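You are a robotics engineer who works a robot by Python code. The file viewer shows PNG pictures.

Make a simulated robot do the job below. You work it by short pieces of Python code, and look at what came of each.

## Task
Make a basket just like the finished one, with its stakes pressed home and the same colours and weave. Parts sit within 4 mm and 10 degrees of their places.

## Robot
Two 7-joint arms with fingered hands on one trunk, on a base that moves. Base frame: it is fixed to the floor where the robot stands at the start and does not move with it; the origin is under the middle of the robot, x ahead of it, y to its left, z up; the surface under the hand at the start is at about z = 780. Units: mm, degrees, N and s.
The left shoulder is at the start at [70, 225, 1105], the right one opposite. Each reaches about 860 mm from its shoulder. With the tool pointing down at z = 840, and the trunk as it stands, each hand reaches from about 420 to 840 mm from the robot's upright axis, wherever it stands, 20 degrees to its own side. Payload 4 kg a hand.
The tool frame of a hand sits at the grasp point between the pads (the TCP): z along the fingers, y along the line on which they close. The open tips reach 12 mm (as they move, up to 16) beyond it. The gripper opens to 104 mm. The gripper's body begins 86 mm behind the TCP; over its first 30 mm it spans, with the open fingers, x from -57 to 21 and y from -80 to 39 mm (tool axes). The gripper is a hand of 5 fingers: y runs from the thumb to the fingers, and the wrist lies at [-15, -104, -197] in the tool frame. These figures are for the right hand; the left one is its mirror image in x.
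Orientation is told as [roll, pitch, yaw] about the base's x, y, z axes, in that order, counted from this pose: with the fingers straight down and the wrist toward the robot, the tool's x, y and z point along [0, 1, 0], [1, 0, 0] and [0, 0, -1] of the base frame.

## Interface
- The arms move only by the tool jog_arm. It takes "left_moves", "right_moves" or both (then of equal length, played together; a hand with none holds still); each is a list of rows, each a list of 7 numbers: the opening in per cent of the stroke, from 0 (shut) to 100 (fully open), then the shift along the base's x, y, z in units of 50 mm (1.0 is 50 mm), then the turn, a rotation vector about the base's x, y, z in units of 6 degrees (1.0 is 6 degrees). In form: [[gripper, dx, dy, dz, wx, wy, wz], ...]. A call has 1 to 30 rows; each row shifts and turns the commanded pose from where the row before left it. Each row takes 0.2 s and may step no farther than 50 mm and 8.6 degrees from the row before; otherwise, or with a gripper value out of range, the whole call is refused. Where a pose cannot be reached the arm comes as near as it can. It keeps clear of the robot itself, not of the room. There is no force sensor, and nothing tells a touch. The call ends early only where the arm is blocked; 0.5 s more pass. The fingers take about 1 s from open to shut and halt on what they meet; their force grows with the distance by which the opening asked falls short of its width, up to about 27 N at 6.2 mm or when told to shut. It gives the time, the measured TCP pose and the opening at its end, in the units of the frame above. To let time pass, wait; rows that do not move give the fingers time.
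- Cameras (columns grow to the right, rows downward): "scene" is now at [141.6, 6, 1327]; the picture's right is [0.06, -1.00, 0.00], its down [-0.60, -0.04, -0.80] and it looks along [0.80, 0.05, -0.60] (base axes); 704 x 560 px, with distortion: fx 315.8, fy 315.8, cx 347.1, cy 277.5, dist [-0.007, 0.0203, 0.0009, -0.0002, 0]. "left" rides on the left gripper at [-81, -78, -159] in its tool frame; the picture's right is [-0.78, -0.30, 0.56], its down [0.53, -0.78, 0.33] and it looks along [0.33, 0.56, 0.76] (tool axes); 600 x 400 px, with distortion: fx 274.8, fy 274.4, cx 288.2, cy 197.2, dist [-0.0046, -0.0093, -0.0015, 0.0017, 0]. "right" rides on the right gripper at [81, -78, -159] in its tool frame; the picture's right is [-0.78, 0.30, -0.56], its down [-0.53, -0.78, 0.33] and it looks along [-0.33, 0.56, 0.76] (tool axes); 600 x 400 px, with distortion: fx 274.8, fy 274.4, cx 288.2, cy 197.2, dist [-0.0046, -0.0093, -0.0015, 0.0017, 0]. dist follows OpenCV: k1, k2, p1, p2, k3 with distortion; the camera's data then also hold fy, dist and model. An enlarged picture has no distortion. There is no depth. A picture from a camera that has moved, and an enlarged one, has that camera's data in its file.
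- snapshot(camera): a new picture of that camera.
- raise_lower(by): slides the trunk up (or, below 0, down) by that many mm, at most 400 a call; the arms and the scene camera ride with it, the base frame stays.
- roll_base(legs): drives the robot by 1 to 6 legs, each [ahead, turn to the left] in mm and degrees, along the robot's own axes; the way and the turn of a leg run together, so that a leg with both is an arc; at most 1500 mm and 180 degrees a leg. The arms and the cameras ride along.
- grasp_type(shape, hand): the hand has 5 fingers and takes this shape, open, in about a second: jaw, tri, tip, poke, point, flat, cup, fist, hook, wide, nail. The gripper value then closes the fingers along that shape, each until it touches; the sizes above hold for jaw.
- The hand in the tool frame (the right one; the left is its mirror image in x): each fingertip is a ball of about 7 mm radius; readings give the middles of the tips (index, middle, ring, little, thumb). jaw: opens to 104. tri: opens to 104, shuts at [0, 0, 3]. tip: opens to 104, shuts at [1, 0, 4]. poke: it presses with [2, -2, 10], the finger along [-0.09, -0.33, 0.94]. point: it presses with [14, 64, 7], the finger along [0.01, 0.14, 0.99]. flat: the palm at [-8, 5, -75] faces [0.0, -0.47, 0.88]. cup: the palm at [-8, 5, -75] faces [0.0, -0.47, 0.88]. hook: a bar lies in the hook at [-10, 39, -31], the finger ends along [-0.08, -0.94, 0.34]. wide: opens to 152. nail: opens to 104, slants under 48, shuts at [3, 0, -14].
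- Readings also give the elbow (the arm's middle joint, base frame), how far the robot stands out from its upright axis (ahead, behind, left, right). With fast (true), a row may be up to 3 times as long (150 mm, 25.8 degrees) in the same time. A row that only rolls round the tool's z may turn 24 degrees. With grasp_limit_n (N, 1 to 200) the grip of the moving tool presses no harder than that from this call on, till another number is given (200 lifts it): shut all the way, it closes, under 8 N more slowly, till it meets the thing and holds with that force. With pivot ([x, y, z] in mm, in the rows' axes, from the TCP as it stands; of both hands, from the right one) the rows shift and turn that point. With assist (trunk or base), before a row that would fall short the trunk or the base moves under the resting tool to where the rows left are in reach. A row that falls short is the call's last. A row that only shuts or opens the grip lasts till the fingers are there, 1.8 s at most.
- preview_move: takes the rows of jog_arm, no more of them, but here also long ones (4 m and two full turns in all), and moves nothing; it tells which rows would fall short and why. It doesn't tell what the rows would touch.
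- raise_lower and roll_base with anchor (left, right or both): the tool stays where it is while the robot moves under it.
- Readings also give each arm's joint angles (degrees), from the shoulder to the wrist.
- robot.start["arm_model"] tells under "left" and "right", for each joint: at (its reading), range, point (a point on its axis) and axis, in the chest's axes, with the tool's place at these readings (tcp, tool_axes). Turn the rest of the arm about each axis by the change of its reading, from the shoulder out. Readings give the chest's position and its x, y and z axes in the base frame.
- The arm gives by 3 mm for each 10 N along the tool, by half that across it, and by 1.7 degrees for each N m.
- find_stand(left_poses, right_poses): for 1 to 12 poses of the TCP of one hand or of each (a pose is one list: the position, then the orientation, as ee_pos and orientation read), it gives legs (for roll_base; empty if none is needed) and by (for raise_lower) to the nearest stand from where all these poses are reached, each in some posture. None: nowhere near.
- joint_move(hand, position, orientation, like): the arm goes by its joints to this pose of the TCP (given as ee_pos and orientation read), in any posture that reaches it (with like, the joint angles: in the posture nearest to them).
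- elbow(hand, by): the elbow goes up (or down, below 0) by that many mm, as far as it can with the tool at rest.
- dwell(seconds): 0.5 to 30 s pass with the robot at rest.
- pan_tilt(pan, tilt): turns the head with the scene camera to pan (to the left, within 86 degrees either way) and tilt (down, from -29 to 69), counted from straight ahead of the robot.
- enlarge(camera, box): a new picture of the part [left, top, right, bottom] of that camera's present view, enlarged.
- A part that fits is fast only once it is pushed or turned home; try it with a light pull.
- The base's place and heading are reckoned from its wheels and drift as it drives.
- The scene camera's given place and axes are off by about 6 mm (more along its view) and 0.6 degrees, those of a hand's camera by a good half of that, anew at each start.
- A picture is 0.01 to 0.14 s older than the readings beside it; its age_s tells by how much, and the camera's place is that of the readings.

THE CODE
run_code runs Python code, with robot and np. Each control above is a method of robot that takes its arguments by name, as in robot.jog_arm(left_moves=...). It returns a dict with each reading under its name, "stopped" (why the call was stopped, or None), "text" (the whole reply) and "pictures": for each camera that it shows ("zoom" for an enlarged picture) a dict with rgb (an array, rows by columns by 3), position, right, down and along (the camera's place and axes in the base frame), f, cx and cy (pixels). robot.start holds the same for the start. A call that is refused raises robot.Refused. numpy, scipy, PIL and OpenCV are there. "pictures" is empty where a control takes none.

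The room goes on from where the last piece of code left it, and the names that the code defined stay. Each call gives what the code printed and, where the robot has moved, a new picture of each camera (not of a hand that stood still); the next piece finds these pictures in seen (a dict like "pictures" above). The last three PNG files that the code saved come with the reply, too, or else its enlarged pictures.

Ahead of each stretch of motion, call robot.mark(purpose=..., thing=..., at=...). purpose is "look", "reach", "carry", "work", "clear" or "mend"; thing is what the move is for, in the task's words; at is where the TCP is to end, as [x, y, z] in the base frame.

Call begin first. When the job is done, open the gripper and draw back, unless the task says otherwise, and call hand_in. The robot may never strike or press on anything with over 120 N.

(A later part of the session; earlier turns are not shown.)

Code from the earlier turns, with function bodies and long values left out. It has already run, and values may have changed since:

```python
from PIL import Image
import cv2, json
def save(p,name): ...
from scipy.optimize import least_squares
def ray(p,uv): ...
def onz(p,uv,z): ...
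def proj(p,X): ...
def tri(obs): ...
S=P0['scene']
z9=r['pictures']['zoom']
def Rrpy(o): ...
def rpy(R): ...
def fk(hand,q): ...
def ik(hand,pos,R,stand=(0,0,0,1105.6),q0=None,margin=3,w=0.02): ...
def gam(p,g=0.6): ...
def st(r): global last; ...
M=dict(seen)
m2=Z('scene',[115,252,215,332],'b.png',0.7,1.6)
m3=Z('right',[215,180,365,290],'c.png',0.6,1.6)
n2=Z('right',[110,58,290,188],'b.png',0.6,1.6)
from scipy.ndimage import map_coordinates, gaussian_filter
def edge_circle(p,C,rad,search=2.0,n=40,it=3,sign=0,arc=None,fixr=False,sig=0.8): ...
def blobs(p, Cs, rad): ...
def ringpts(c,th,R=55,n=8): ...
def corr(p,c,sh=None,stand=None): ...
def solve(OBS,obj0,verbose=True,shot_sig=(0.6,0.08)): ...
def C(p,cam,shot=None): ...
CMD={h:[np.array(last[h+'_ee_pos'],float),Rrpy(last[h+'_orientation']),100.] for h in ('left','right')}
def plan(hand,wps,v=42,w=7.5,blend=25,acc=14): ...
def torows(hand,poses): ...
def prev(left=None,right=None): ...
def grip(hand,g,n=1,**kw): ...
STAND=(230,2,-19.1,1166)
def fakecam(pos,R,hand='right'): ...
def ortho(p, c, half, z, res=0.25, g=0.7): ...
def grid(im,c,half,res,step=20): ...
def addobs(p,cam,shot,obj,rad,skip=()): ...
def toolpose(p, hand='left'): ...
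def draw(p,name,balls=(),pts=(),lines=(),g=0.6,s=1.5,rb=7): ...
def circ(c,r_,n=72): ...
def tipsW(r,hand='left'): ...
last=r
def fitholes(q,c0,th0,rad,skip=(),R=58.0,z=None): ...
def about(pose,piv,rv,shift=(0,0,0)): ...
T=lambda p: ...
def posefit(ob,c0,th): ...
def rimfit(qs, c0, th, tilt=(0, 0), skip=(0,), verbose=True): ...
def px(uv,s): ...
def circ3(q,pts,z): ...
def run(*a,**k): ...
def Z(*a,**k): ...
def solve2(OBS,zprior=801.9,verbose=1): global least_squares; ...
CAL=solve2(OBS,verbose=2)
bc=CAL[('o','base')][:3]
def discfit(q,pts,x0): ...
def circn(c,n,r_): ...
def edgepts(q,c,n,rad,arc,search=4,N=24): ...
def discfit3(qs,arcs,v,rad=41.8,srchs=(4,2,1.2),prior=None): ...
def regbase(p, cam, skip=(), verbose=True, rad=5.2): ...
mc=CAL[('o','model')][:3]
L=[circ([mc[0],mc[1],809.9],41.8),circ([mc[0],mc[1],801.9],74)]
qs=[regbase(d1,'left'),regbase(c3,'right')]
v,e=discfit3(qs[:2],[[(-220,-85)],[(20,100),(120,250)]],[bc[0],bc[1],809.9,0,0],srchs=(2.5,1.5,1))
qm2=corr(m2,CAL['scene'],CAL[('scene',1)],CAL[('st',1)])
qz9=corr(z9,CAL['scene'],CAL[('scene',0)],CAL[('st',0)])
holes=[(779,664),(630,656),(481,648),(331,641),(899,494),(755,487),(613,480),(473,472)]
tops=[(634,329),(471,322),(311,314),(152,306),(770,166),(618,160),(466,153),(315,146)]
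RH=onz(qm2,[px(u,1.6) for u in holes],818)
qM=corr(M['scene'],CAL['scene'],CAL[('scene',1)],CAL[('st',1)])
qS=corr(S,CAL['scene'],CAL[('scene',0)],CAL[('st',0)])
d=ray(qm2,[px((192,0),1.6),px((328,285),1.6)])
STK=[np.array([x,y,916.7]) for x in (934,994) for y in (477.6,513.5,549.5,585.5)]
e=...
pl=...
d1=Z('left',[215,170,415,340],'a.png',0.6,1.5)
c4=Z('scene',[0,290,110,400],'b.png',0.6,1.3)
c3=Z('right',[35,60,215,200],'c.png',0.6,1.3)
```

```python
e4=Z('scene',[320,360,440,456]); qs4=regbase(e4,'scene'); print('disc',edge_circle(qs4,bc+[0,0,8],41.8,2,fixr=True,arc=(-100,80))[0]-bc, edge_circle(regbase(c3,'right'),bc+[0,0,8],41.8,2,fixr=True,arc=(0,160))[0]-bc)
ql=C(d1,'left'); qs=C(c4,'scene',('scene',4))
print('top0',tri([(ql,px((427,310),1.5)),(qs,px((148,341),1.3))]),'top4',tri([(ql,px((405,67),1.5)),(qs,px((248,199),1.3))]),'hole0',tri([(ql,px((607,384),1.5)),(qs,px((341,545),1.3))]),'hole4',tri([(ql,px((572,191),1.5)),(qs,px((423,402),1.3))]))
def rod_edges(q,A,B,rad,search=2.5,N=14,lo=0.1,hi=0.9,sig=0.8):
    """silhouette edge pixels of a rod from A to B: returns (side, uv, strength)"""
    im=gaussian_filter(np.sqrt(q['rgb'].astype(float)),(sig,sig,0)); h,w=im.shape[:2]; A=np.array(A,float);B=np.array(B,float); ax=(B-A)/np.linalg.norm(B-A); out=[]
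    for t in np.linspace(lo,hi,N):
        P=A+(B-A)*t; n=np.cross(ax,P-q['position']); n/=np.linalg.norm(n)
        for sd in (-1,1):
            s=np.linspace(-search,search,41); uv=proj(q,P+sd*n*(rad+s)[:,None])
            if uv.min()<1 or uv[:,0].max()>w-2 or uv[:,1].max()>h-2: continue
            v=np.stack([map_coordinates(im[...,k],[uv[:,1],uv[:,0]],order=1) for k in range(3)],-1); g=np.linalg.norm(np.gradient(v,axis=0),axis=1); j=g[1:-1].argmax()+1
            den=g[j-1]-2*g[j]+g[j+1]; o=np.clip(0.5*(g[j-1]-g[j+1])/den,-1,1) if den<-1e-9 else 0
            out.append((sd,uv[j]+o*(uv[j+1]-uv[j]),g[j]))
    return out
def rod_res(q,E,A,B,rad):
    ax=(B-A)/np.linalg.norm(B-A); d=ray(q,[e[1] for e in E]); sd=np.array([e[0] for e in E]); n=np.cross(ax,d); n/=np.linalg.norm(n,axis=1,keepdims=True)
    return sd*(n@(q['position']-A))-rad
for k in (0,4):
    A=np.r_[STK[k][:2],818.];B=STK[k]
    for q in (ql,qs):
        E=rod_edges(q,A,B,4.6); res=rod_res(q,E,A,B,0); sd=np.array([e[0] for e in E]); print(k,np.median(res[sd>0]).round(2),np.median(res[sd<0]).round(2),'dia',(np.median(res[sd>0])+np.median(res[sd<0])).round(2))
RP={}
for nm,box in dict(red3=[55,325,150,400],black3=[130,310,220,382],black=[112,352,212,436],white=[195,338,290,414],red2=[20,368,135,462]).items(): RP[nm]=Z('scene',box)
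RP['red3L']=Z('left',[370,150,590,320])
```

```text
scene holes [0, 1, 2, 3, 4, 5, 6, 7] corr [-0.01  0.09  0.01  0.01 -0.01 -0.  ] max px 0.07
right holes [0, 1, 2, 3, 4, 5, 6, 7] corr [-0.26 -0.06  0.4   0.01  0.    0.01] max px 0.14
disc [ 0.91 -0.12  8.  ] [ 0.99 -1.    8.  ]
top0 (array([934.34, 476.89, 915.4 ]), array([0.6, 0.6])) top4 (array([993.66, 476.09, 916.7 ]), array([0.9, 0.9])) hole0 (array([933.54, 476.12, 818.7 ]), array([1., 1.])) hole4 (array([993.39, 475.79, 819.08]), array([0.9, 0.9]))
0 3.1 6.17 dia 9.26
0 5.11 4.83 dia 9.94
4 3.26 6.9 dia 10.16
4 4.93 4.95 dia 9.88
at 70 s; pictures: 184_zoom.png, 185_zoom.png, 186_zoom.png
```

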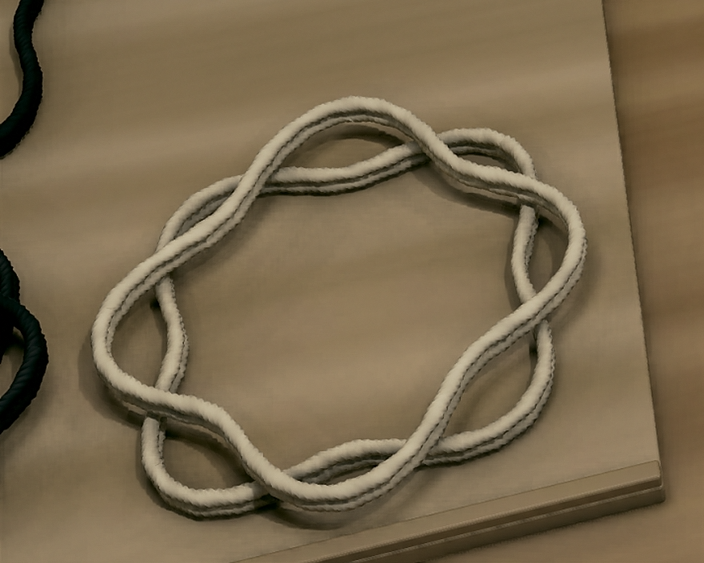

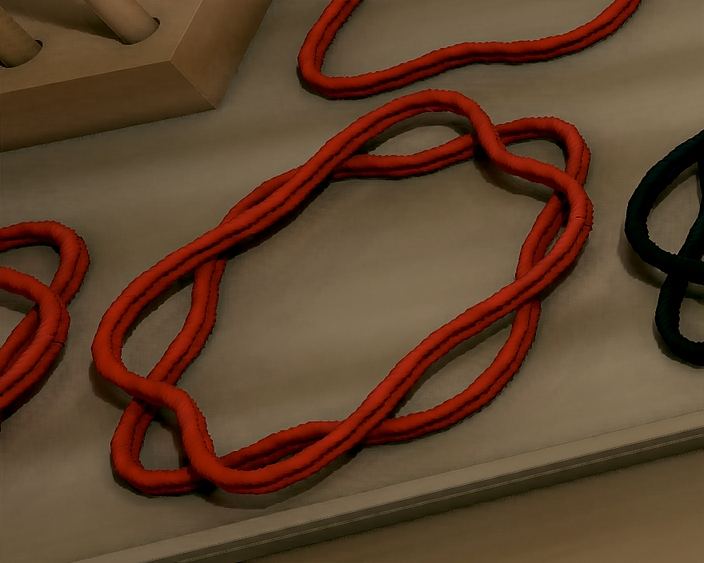

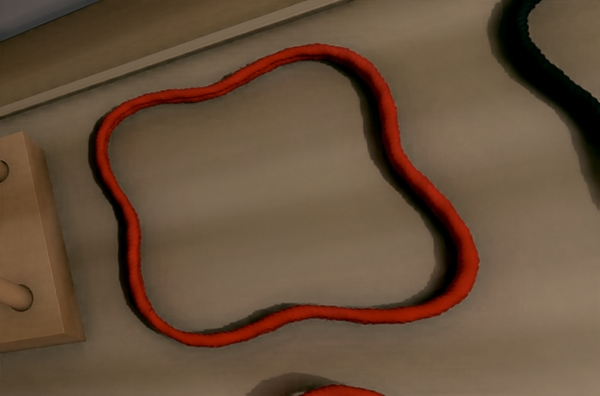

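```python
X=onz(ql,px((427,310),1.5),916.7); tp,tR=toolpose(d1); print(X,tp,last['left_ee_pos'])
yh=CMD['left'][1][:,1]
G=np.r_[(CMD['left'][0]+(X-tp))[:2]*0.5+0.5*(STK[0][:2]-[0.6,-0.5]),911.4]-2.4*np.r_[yh[:2],0]; print(G)
r=run(plan('left',[(G,None,30,9)]))
r=grip('left',0,grasp_limit_n=15); print(r['left_fingertips'])
robot.mark(purpose='carry',thing='stake 1',at=[G[0],G[1],960])
r=run(plan('left',[(G+[0,0,45],None,None,14)])); print(r['left_fingertips'])
d1=Z('left',[240,185,390,305],'a.png',0.6,1.6); c4=Z('scene',[0,270,110,400],'b.png',0.6,1.3)
```

```text
[934.11 475.58 916.7 ] [936.33 475.34 938.55] [934.6, 477.1, 937.6]
[930.28 477.35 911.4 ]
left t 71.4 rows 4 cmd [930.28 477.35 911.4 ] [ 0. -4. 15.] err [ 1.42 -0.55 -1.6 ] [-0.24  0.14 -0.11] w 30.8 q [16.3, 82.7, -19.3, 77.5, 63.5, -49.4, 32.3] elb [505.1, 491.8, 1123.1] chest z 1167.9
left t 72.9 rows 1 cmd [930.28 477.35 911.4 ] [ 0. -4. 15.] err [ 1.22 -0.55 -1.2 ] [-0.24  0.14 -0.11] w 0.5 q [16.4, 82.7, -19.3, 77.5, 63.5, -49.4, 32.3] elb [505.1, 491.8, 1123.1] chest z 1167.9
[[-8.7, 2.0, 3.6], [8.9, 8.9, 4.6], [25.1, -7.1, -56.8], [37.4, -7.5, -63.0], [-1.1, -8.1, 2.7]]
left t 74.2 rows 4 cmd [930.28 477.35 956.4 ] [ 0. -4. 15.] err [ 0.52  0.15 -0.7 ] [-0.15  0.17 -0.11] w 0.0 q [19.0, 85.5, -17.4, 79.0, 66.3, -54.3, 30.6] elb [503.1, 491.3, 1142.5] chest z 1167.9
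[[-8.2, -1.3, 1.9], [7.7, 8.4, 4.3], [25.6, -6.4, -64.6], [37.5, -6.3, -70.2], [-1.1, -8.1, 2.7]]
at 74 s; pictures: scene, left, a.png, b.png
```

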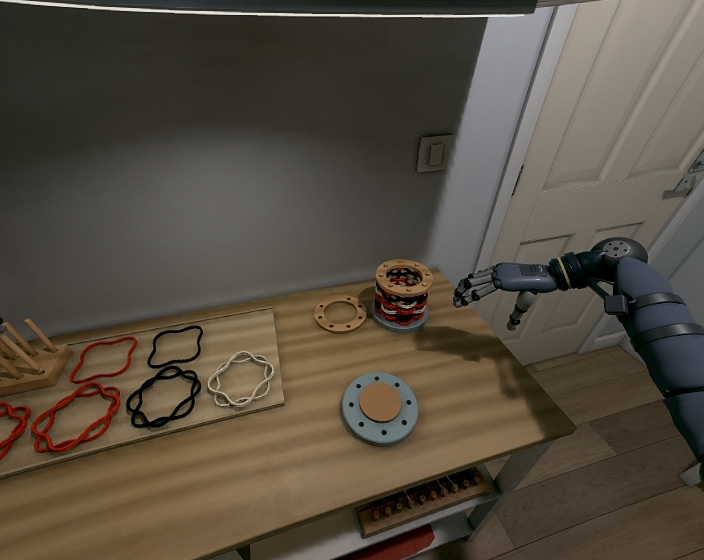

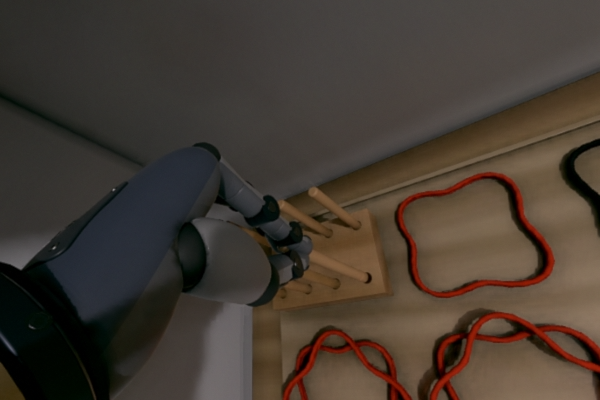

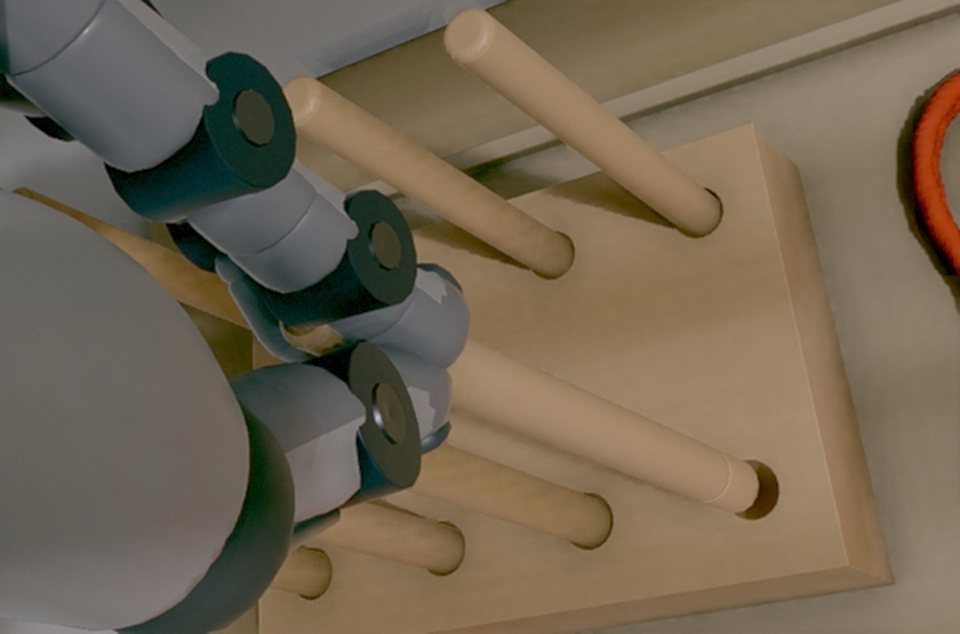

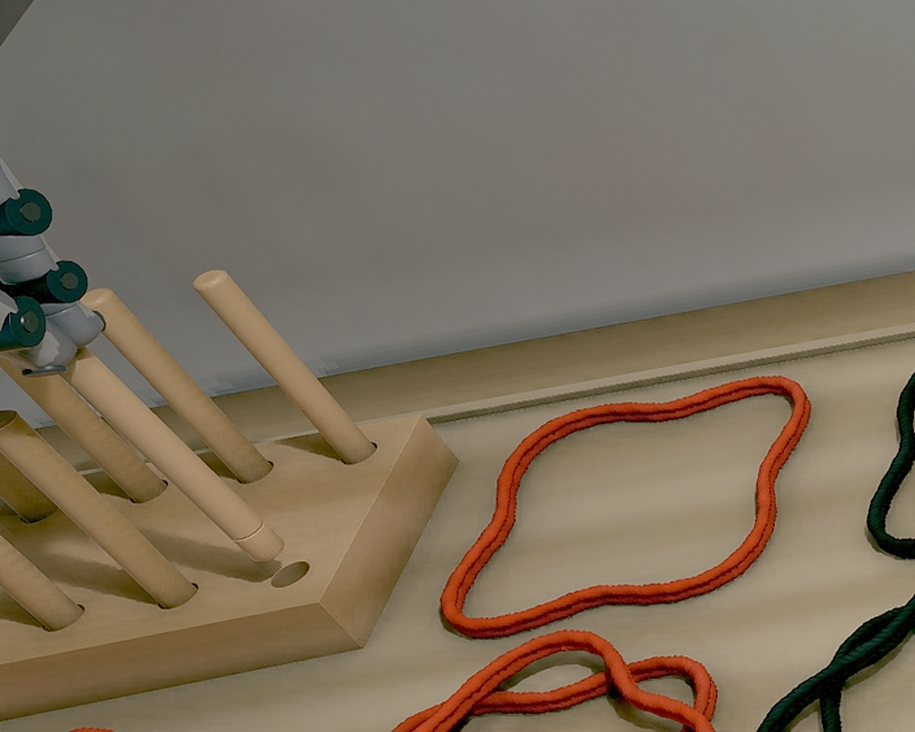

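```python
ql=C(d1,'left'); qs=C(c4,'scene',('scene',4))
def rodfit(qs,A,B,rad=5.0,ranges=None,srchs=(3,1.5,0.8),verbose=False):
    A=np.array(A,float);B=np.array(B,float); ranges=ranges or [(0.14,0.8)]*len(qs)
    for sr in srchs:
        Es=[rod_edges(q,A,B,rad,sr,20,*rg) for q,rg in zip(qs,ranges)]
        f=lambda v: np.concatenate([rod_res(q,E,np.r_[v[:2],A[2]],np.r_[v[2:],B[2]],rad) for q,E in zip(qs,Es) if E])
        s=least_squares(f,np.r_[A[:2],B[:2]],loss='cauchy',f_scale=0.15); A[:2]=s.x[:2]; B[:2]=s.x[2:]
    return A,B,np.median(np.abs(s.fun)).round(3)
b0,res=tri([(ql,px((738,486),1.6)),(qs,px((268,548),1.3))]); print(b0,res)
A,B,e=rodfit([ql,qs],b0,np.r_[toolpose(d1)[0][:2]+[2,0.5],960]); print(A,B,e,'tilt',np.degrees((B-A)[:2]/(B-A)[2]))
def rodlines(q,A,B,rad=5,at=()):
    ax=(B-A)/np.linalg.norm(B-A); n=np.cross(ax,A-q['position']); n/=np.linalg.norm(n)
    return [np.array([A+sd*n*rad,B+sd*n*rad]) for sd in (-1,1)]+[circn(A+ax*t,ax,r_) for t,r_ in at]
e1=Z('left',[330,255,385,295]); e2=Z('scene',[25,340,70,376])
draw(C(e1,'left'),'a.png',lines=rodlines(ql,A,B,5,[(0,4.6),(13,5)]),s=1.6); _=draw(C(e2,'scene',('scene',4)),'b.png',lines=rodlines(qs,A,B,5,[(0,4.6),(13,5)]),s=1.3)
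e3=Z('left',[265,215,325,285],'c.png',0.6,1.5)
```

```text
[929.51 471.44 837.99] [1. 1.]
[933.93 477.37 837.99] [937.52 484.93 960.  ] 0.13 tilt [1.69 3.55]
at 74 s; pictures: a.png, b.png, c.png
```

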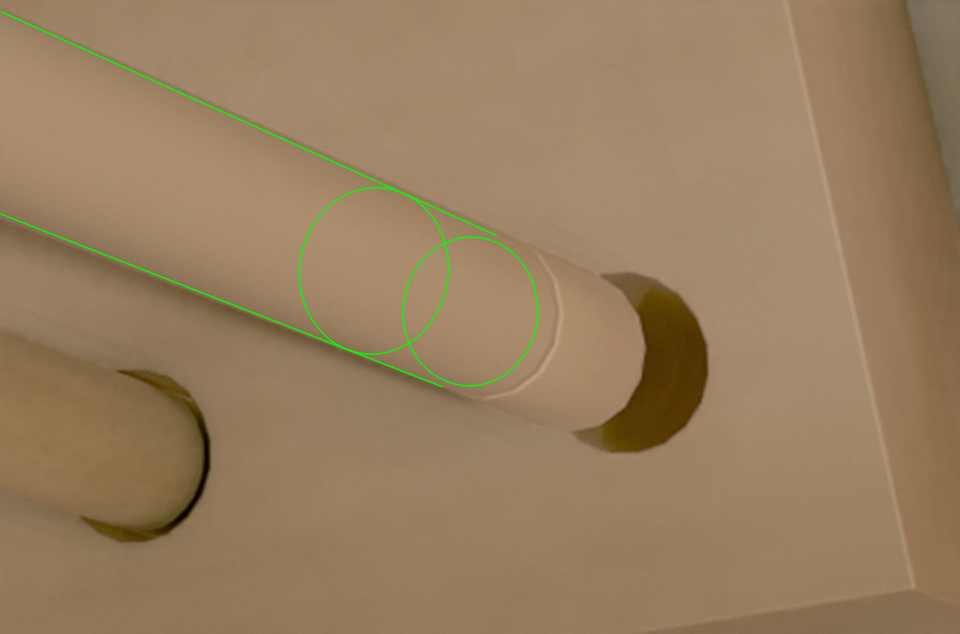

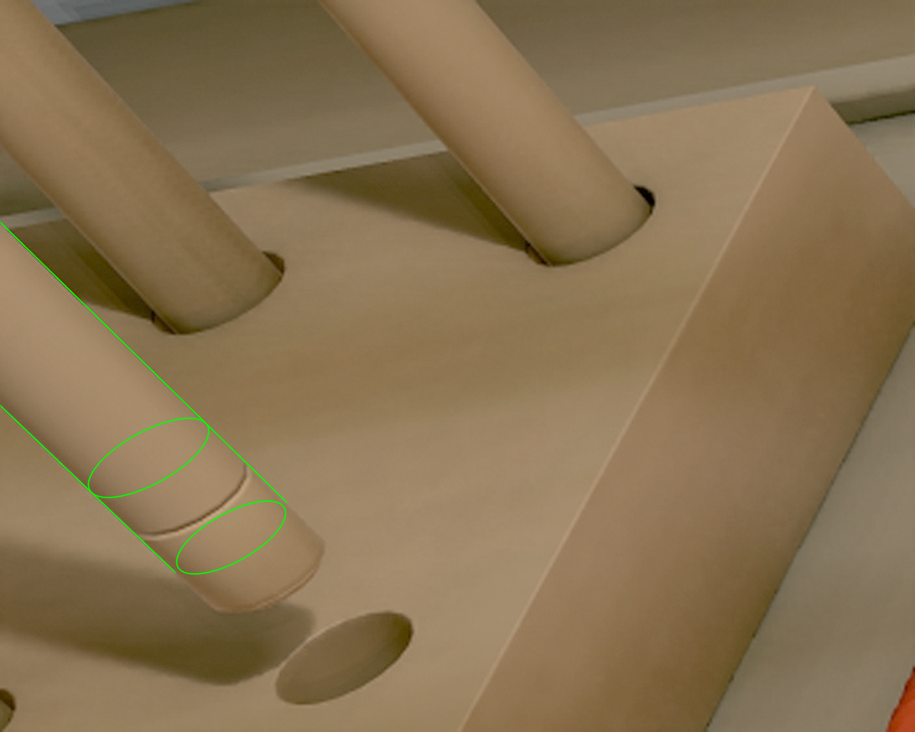

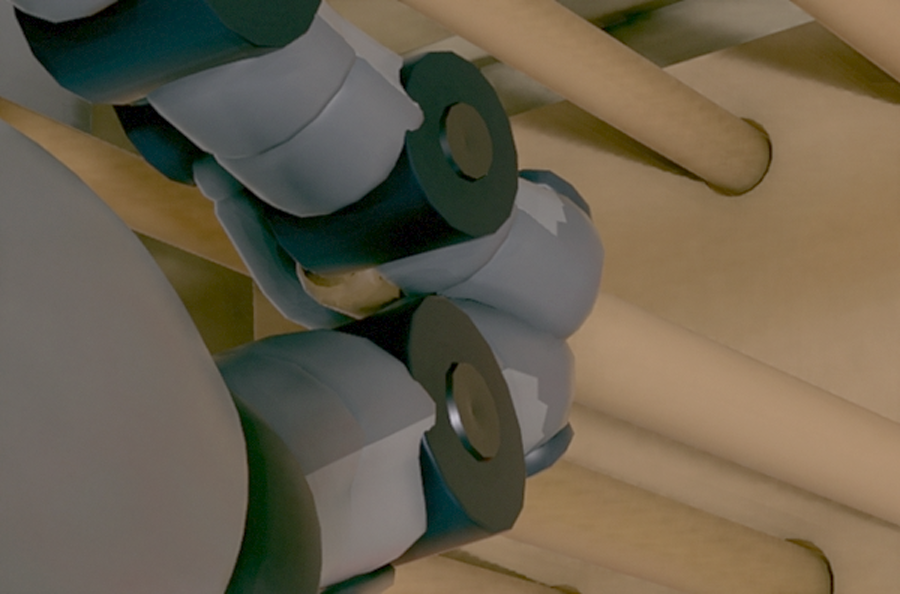

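```python
v=CAL[('o','base')]; HOLES=ringpts(v[:3],v[3],58.02); print(HOLES)
Ri=Rrpy([0,-4,-58]); G=HOLES[2]+[0,0,134]-2*np.r_[Ri[:2,1],0]
robot.mark(purpose='carry',thing='stake 1',at=[G[0],G[1],910])
r=run(plan('left',[([900,400,965],[0,-4,8],None,40),(G+[0,10,18],Ri,None,45),(G,None,None,12)],blend=30)); print(r['left_fingertips'])
def views():
    H=CMD['left'][0].copy(); out={}
    for cam,ref in (('left',None),('right',c3r),('scene',e4)):
        pass
d1=Z('left',[270,190,450,330],'a.png',0.6,1.6); c3=Z('right',[45,0,265,200],'b.png',0.6,1.6); c4=Z('scene',[320,350,440,456],'c.png',0.6,1.3)
```

```text
[[ 737.2  -205.7   801.92]
 [ 729.98 -161.88  801.92]
 [ 693.9  -136.    801.92]
 [ 650.08 -143.22  801.92]
 [ 624.2  -179.3   801.92]
 [ 631.42 -223.12  801.92]
 [ 667.5  -249.    801.92]
 [ 711.32 -241.79  801.92]]
left t 78.7 rows 20 cmd [ 692.84 -134.31  935.92] [  0.  -4. -58.] err [ 1.26 -1.39  0.18] [0.29 0.3  0.09] w 1.0 q [49.7, 27.5, -51.7, 120.0, 42.6, -84.6, 29.7] elb [636.1, 246.2, 982.7] chest z 1166.2
[[-8.3, -0.8, 2.4], [7.8, 7.8, 3.5], [25.5, -4.3, -66.1], [36.8, -4.5, -71.0], [-0.8, -8.0, 2.4]]
at 79 s; pictures: scene, left, a.png, b.png, c.png
```

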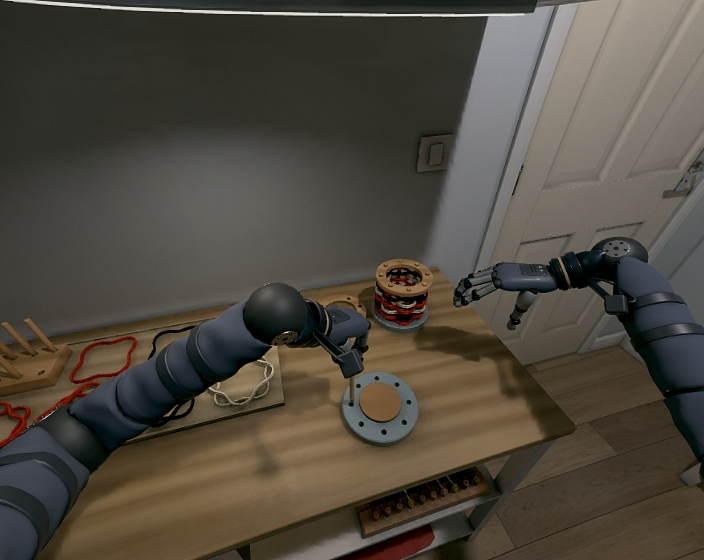

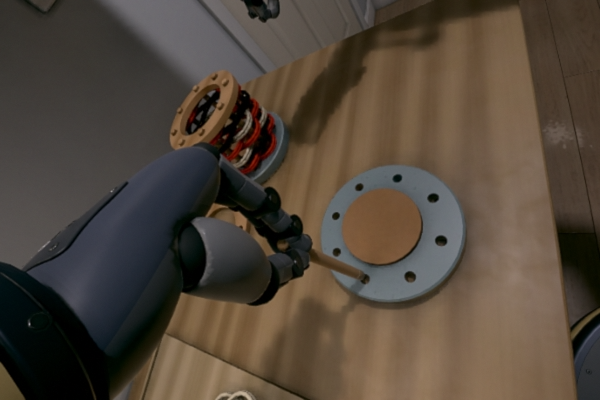

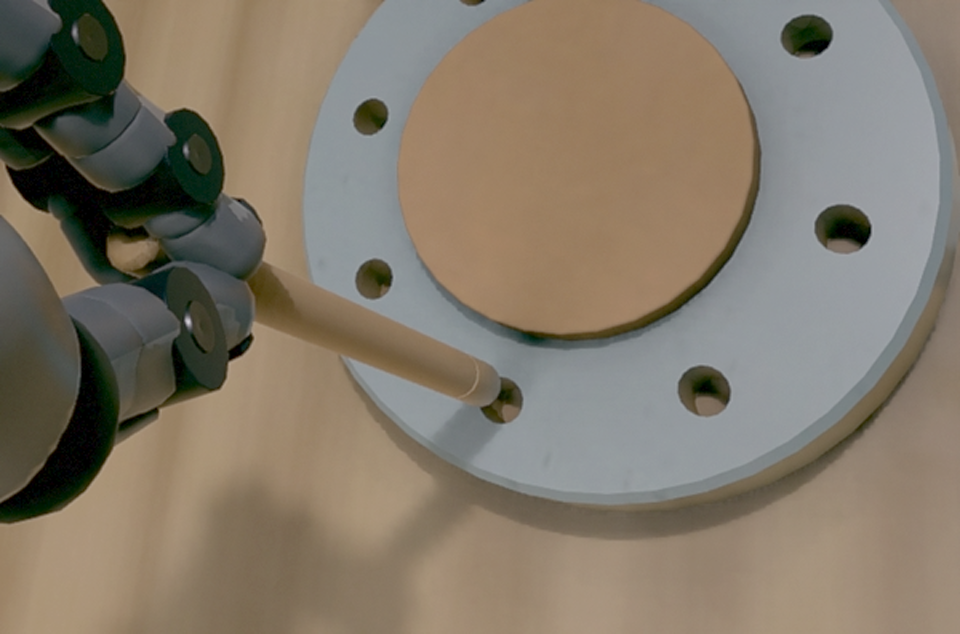

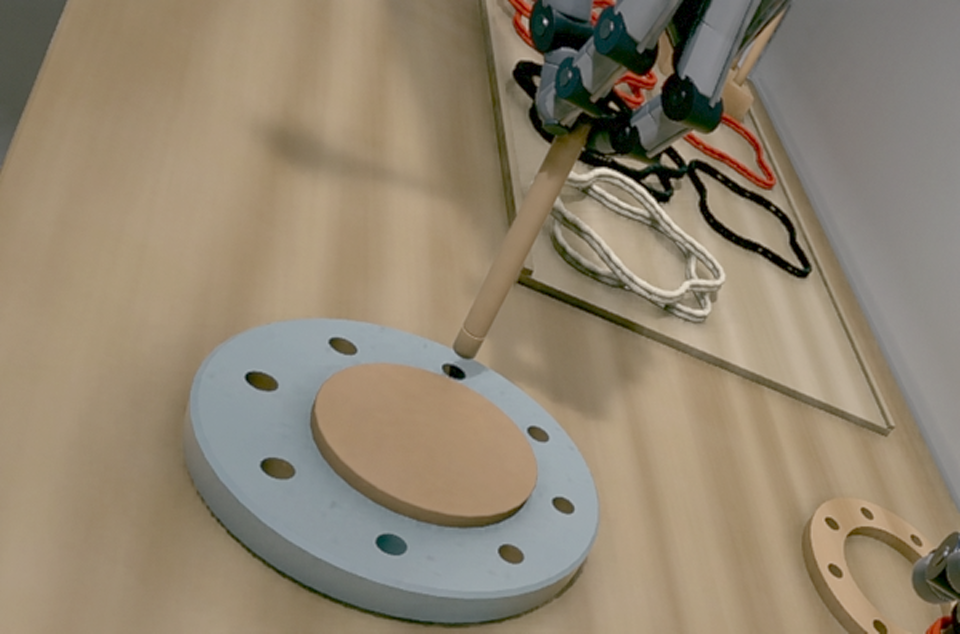

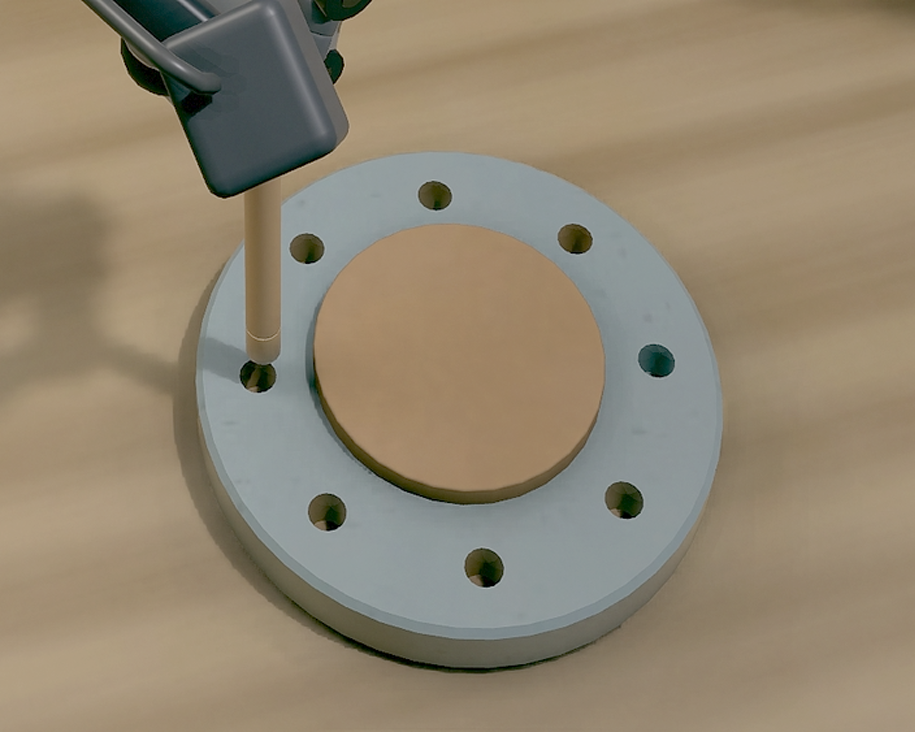

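```python
def boxfor(cam,pts,pad=6,minw=0):
    p=C(robot.snapshot(camera=cam)['pictures'][cam],cam); uv=proj(p,pts).reshape(-1,2); W_,H_=(704,560) if cam=='scene' else (600,400)
    lo=uv.min(0)-pad; hi=uv.max(0)+pad; c=(lo+hi)/2; sz=np.maximum(hi-lo,[minw,minw*H_/W_]); lo=np.maximum(c-sz/2,0); hi=np.minimum(c+sz/2,[W_,H_])
    return [lo[0],lo[1],hi[0],hi[1]]
def ZP(cam,pts,pad=6,minw=0,name=None): return Z(cam,boxfor(cam,pts,pad,minw),name)
FILLED=set()
def shotcorr(cam,skip=(),verbose=False):
    p=ZP(cam,circ(bc,68,16),2); q=C(p,cam); ks=[k for k in range(8) if k not in FILLED and k not in skip]
    o,b=blobs(q,HOLES[ks],5.2) if ks else ([],None); k=[ks[x[0]] for x in o]; uv=np.array([x[1] for x in o]).reshape(-1,2)
    f=lambda s: np.r_[((proj(corr(p,CAL[cam],s),HOLES[k]).reshape(-1,2)-uv)/0.3).ravel(),s/[.6,.6,.6,.08,.08,.08]]
    s=least_squares(f,np.zeros(6),loss='soft_l1')
    if verbose: print(cam,'holes',k,'corr',s.x,'max px',(np.abs(s.fun[:-6]).max()*0.3).round(2) if k else None)
    return s.x,len(k)
SH={c:shotcorr(c,skip=(2,),verbose=True)[0] for c in ('left','right','scene')}
A=HOLES[2]+[0,0,10]; B=np.r_[np.array(last['left_ee_pos'])[:2],932]
qs=[corr(ZP(c,[A-[0,0,15],A+(B-A)*0.85],10,100),CAL[c],SH[c]) for c in ('left','right','scene')]
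A,B,e=rodfit(qs,A,B,ranges=[(0.14,0.65),(0.14,0.8),(0.14,0.6)],srchs=(4,3,1.5,0.8)); print(A-HOLES[2],B-HOLES[2],e,np.degrees((B-A)[:2]/(B-A)[2]))
def profile(q,A,B,t):
    ax=(B-A)/np.linalg.norm(B-A); e=q['position']-A; e-=ax*(e@ax); e/=np.linalg.norm(e); n=np.cross(ax,e); im=np.sqrt(q['rgb'].astype(float)); out=0
    for a in np.radians([-30,-15,0,15,30]):
        uv=proj(q,A+ax*t[:,None]+4.9*(np.cos(a)*e+np.sin(a)*n)); out=out+np.stack([map_coordinates(im[...,k],[uv[:,1],uv[:,0]],order=1) for k in range(3)],-1)
    return out/5
t=np.arange(-8,22,0.1)
for q in qs:
    pr_=profile(q,A,B,t); g=np.linalg.norm(np.gradient(gaussian_filter(pr_,(2,0)),axis=0),axis=1); l=pr_.sum(1); ridge=gaussian_filter(l,2)-gaussian_filter(l,8)
    print('end',t[g[t<5].argmax()].round(1),'line',t[t>5][ridge[t>5].argmax()].round(1),ridge[t>5].max().round(2))
for q,n in zip(qs,'abc'): draw(q,n+'.png',lines=rodlines(q,A,B,5,[(0,4.9)])+[circ(HOLES[2],5.2)],s=1.4)
```

```text
left holes [0, 1, 3, 4, 5, 6, 7] corr [ 0.34 -0.23  0.31  0.   -0.07 -0.04] max px 0.16
right holes [0, 1, 3, 4, 5, 6, 7] corr [-0.19  0.1   0.27  0.01  0.01  0.03] max px 0.1
scene holes [0, 1, 3, 4, 5, 6, 7] corr [ 0.13  0.05 -0.28  0.01 -0.01 -0.  ] max px 0.14
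[-0.39 -1.41 10.  ] [  2.05  -0.95 130.08] 0.087 [1.16 0.22]
end 3.6 line 15.9 2.94
end -2.4 line 16.0 3.84
end 3.8 line 16.2 3.97
at 79 s; pictures: a.png, b.png, c.png
```

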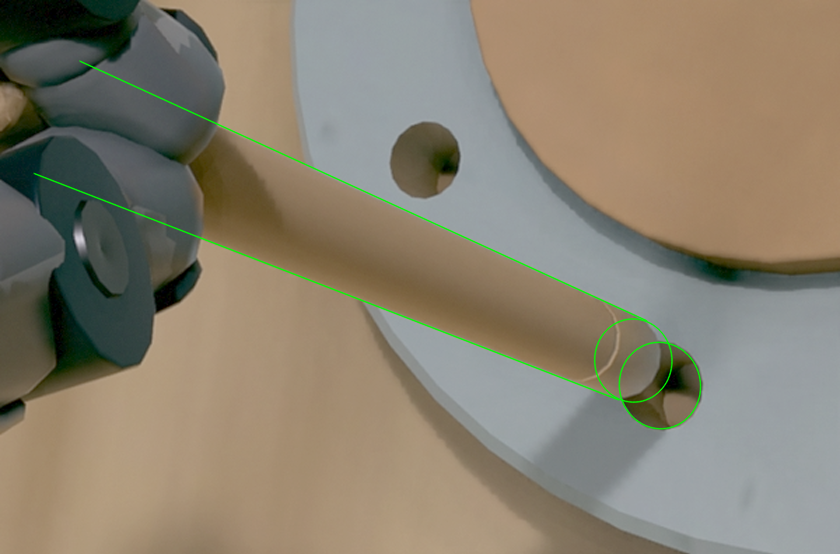

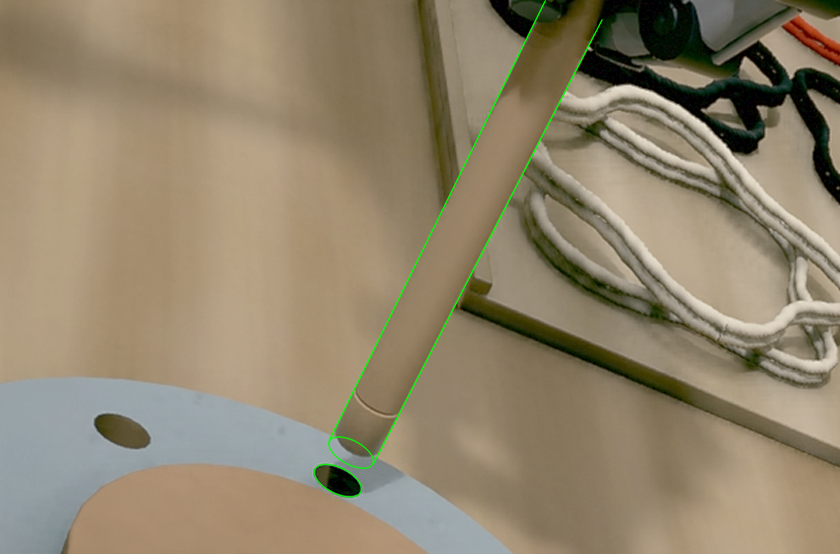

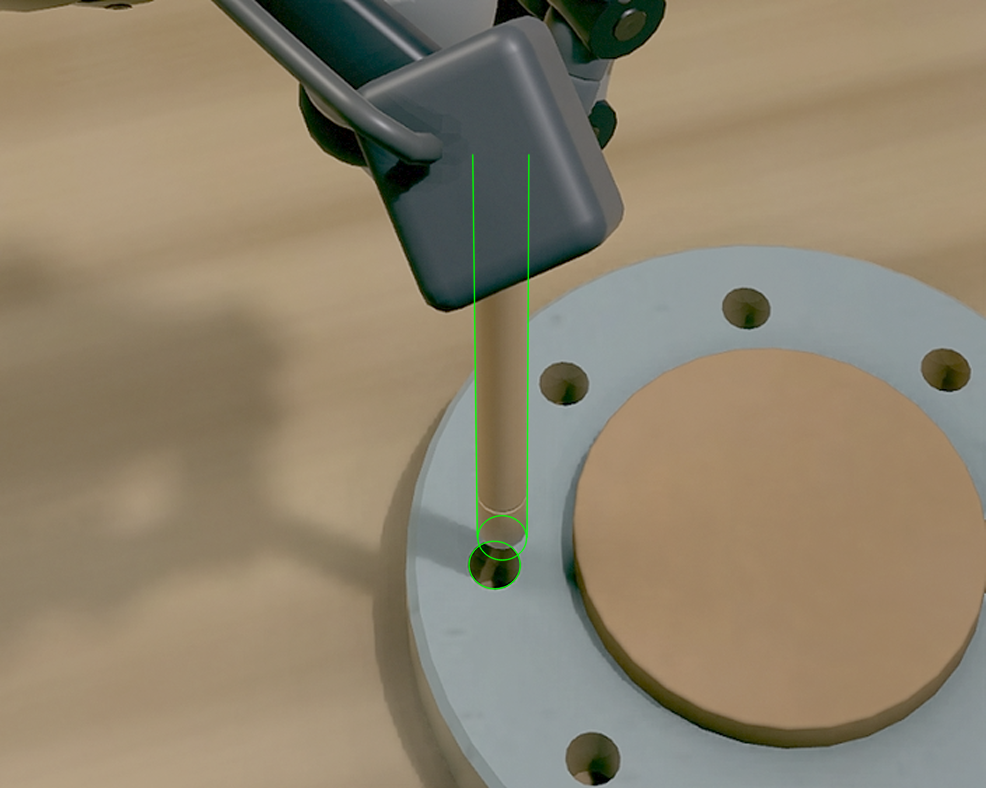

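```python
def measure_stake(k,foot_z,show=False,cams=('left','right','scene'),A0=None):
    SH={c:shotcorr(c,skip=(k,))[0] for c in cams}
    A=np.r_[HOLES[k][:2] if A0 is None else A0,foot_z]; B=np.r_[np.array(last['left_ee_pos'])[:2],foot_z+118]
    qs=[corr(ZP(c,[A-[0,0,12],A+(B-A)*0.85],10,100),CAL[c],SH[c]) for c in cams]
    rg={'left':(0.14,0.65),'right':(0.14,0.8),'scene':(0.14,0.6)}
    A,B,e=rodfit(qs,A,B,ranges=[rg[c] for c in cams],srchs=(4,3,1.5,0.8))
    t=np.arange(5,22,0.1); ls=[]
    for q in qs:
        l=profile(q,A,B,t).sum(1); ridge=gaussian_filter(l,2)-gaussian_filter(l,8); ls.append((t[ridge.argmax()],ridge.max()))
    ls=np.array(ls); good=ls[ls[:,1]>1.5,0]; tl=np.median(good) if len(good) else 13.
    ax=(B-A)/np.linalg.norm(B-A); F=A+ax*(tl-13)
    print('foot-hole',F-HOLES[k],'tilt',np.degrees(ax[:2]),'fit',e,'lines',ls.round(1).tolist())
    if show:
        Image.fromarray(np.hstack([cv2.resize(draw(q,None,lines=rodlines(q,F,B,5,[(13,5)])+[circ(HOLES[k],5.2)],s=1),(600,int(600*q['rgb'].shape[0]/q['rgb'].shape[1])))[:396] for q in qs])).save('a.png')
    return F,ax
def aligned(F,ax,target):
    rv=np.cross(ax,[0,0,1]); p,R=about(CMD['left'],F,np.degrees(rv),np.array(target)-F); return p,R
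ax=(B-A)/np.linalg.norm(B-A); F=A+ax*3
p,R=aligned(F,ax,HOLES[2]+[0,0,2.5]); r=run(plan('left',[(p,R,None,5)]))
F,ax=measure_stake(2,804.4,True)
```

```text
left t 79.8 rows 3 cmd [ 690.72 -133.37  925.39] [  1.1   -4.43 -58.08] err [ 1.18 -0.83  0.21] [0.17 0.35 0.07] w 0.9 q [48.2, 28.0, -52.9, 120.9, 40.0, -83.7, 29.9] elb [634.2, 250.4, 976.8] chest z 1166.2
foot-hole [-0.71 -0.01  2.18] tilt [-0.07  0.14] fit 0.106 lines [[12.7, 2.9], [12.7, 3.8], [12.9, 3.2]]
at 80 s; pictures: scene, left, a.png
```

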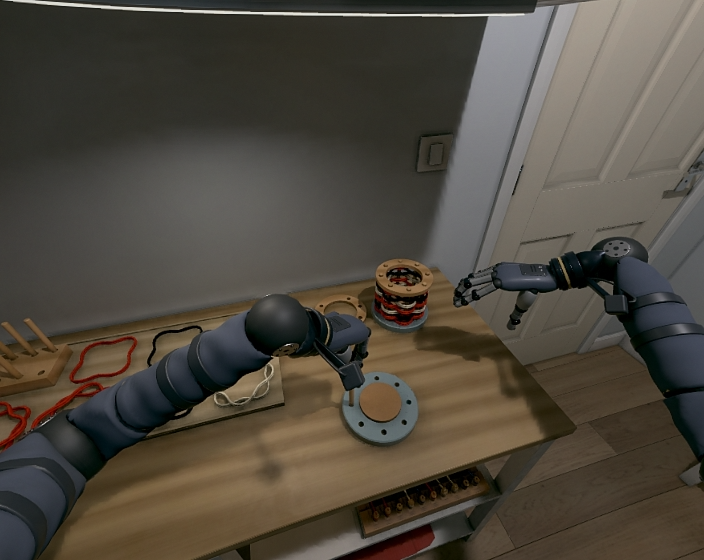

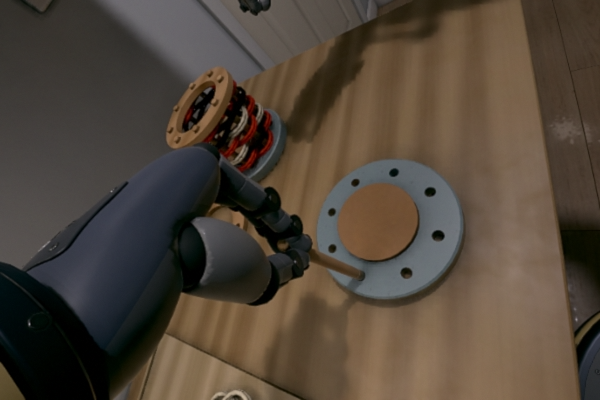

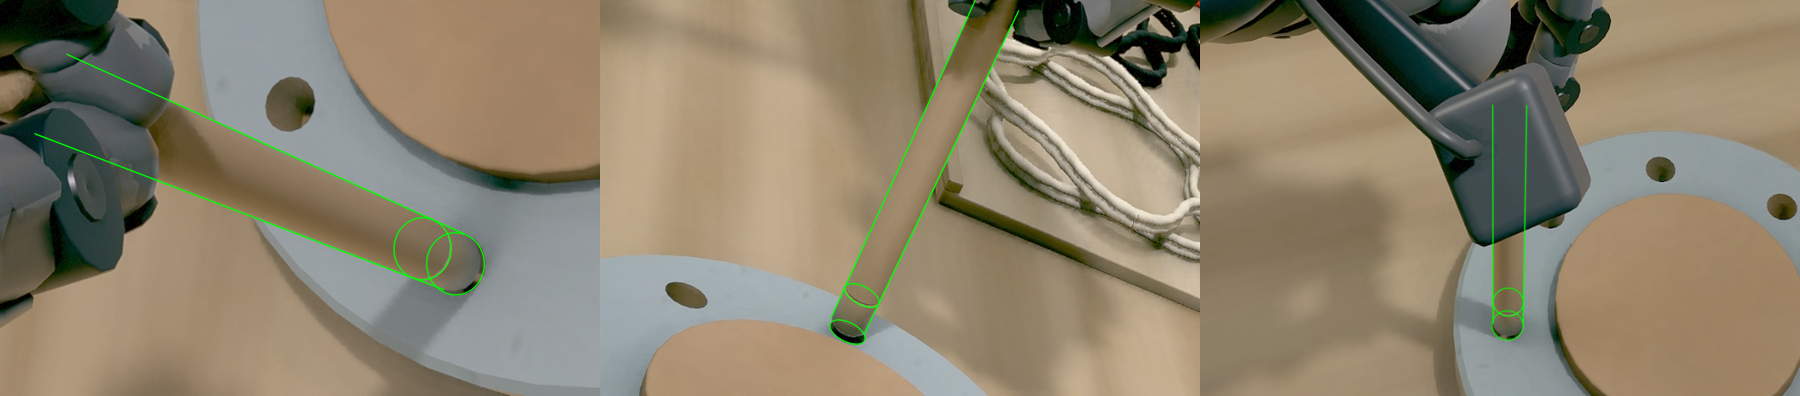

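```python
robot.mark(purpose='work',thing='stake 1',at=(CMD['left'][0]+[0.7,0,-15.2]).tolist())
p0=CMD['left'][0].copy()
r=run(plan('left',[(p0+[0.7,0,-1.2],None,None,2),(p0+[0.7,0,-15.2],None,None,4)],blend=0.5)); print(r['left_fingertips'])
F,ax=measure_stake(2,793,True)
e2=ZP('right',[HOLES[2]-[0,0,5],HOLES[2]+[0,0,20]],8,60,'b.png'); e1=Z('left',[260,205,380,300],'c.png')
```

```text
left t 81.2 rows 5 cmd [ 691.42 -133.37  910.19] [  1.1   -4.43 -58.08] err [-1.62 -0.13  0.11] [0.17 0.35 0.07] w 0.9 q [46.5, 28.4, -53.7, 120.4, 38.4, -81.8, 29.6] elb [627.5, 253.6, 969.7] chest z 1166.2
[[-8.3, -0.8, 2.4], [7.8, 7.8, 3.5], [25.5, -4.3, -66.1], [36.8, -4.5, -71.0], [-0.9, -8.4, 2.5]]
foot-hole [ -0.37   0.12 -13.52] tilt [-0.3   0.14] fit 0.123 lines [[8.2, 1.5], [9.8, 3.1], [8.4, 2.3]]
at 81 s; pictures: scene, left, a.png, b.png, c.png
```

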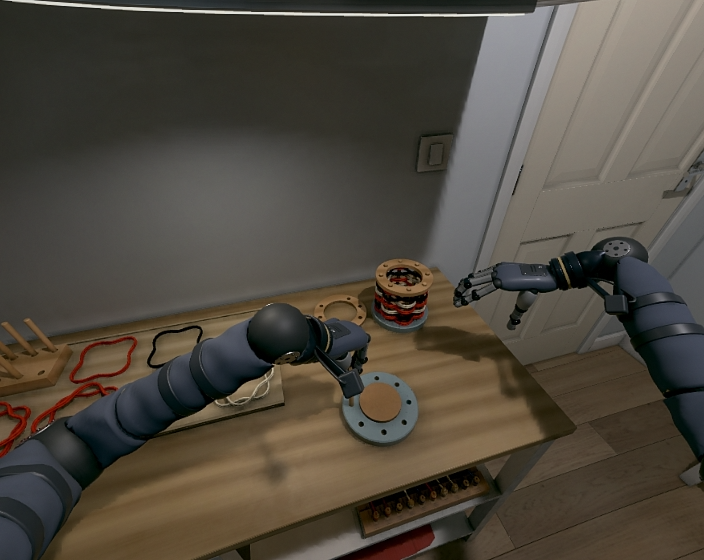

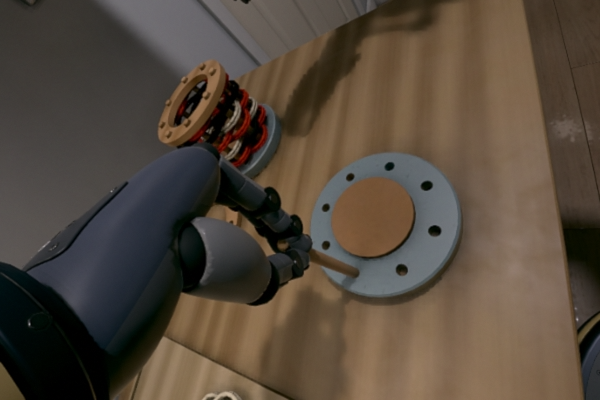

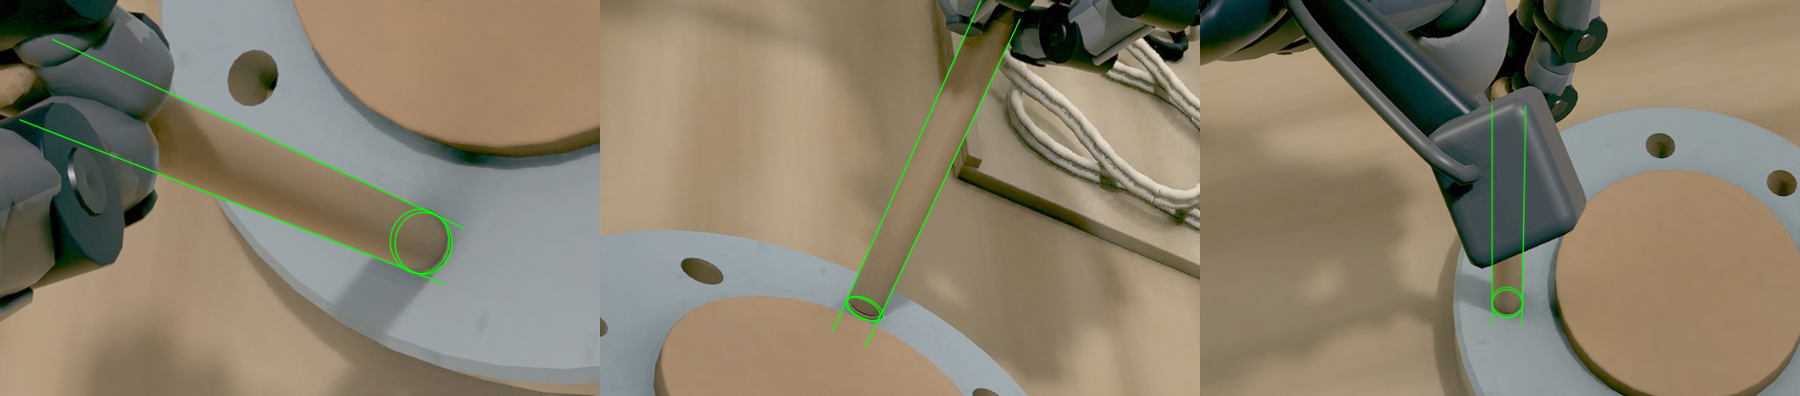

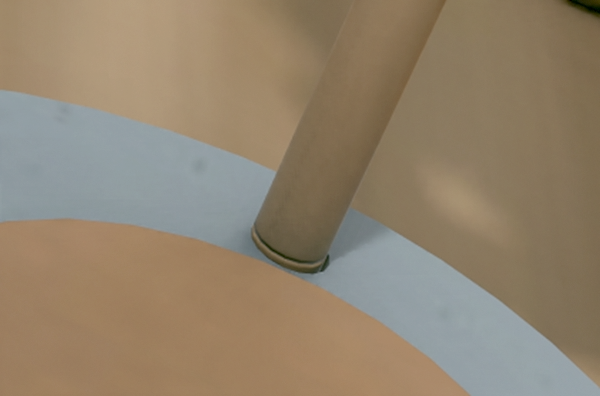

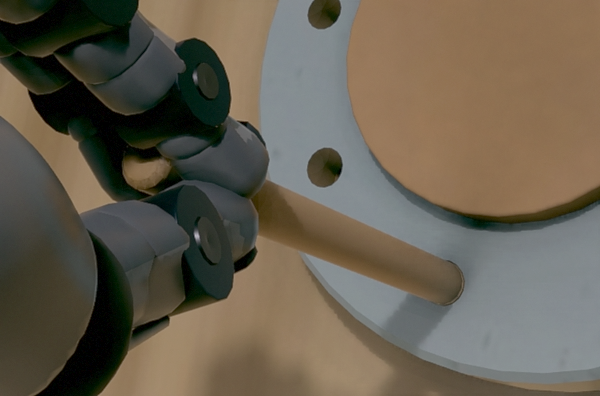

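```python
r=run(plan('left',[(CMD['left'][0]+[0.4,0,-5],None,None,2)])); print(r['left_fingertips'])
e2=ZP('right',[HOLES[2]-[0,0,5],HOLES[2]+[0,0,20]],8,60,'b.png'); e1=Z('left',[260,205,380,300],'c.png')
e3=ZP('right',[HOLES[2]+[0,0,90],HOLES[2]+[0,0,130]],20,80,'a.png')
```

```text
left t 82.3 rows 3 cmd [ 691.82 -133.37  905.19] [  1.1   -4.43 -58.08] err [-0.22 -0.73  2.11] [0.23 0.26 0.07] w 0.0 q [46.2, 28.5, -53.8, 120.0, 38.0, -81.2, 29.3] elb [626.6, 254.5, 970.1] chest z 1166.2
[[-8.1, -3.2, 2.2], [10.0, 5.3, 2.0], [25.5, -4.3, -66.1], [36.8, -4.5, -71.0], [-1.1, -6.7, 1.5]]
at 82 s; pictures: scene, left, b.png, c.png, a.png
```

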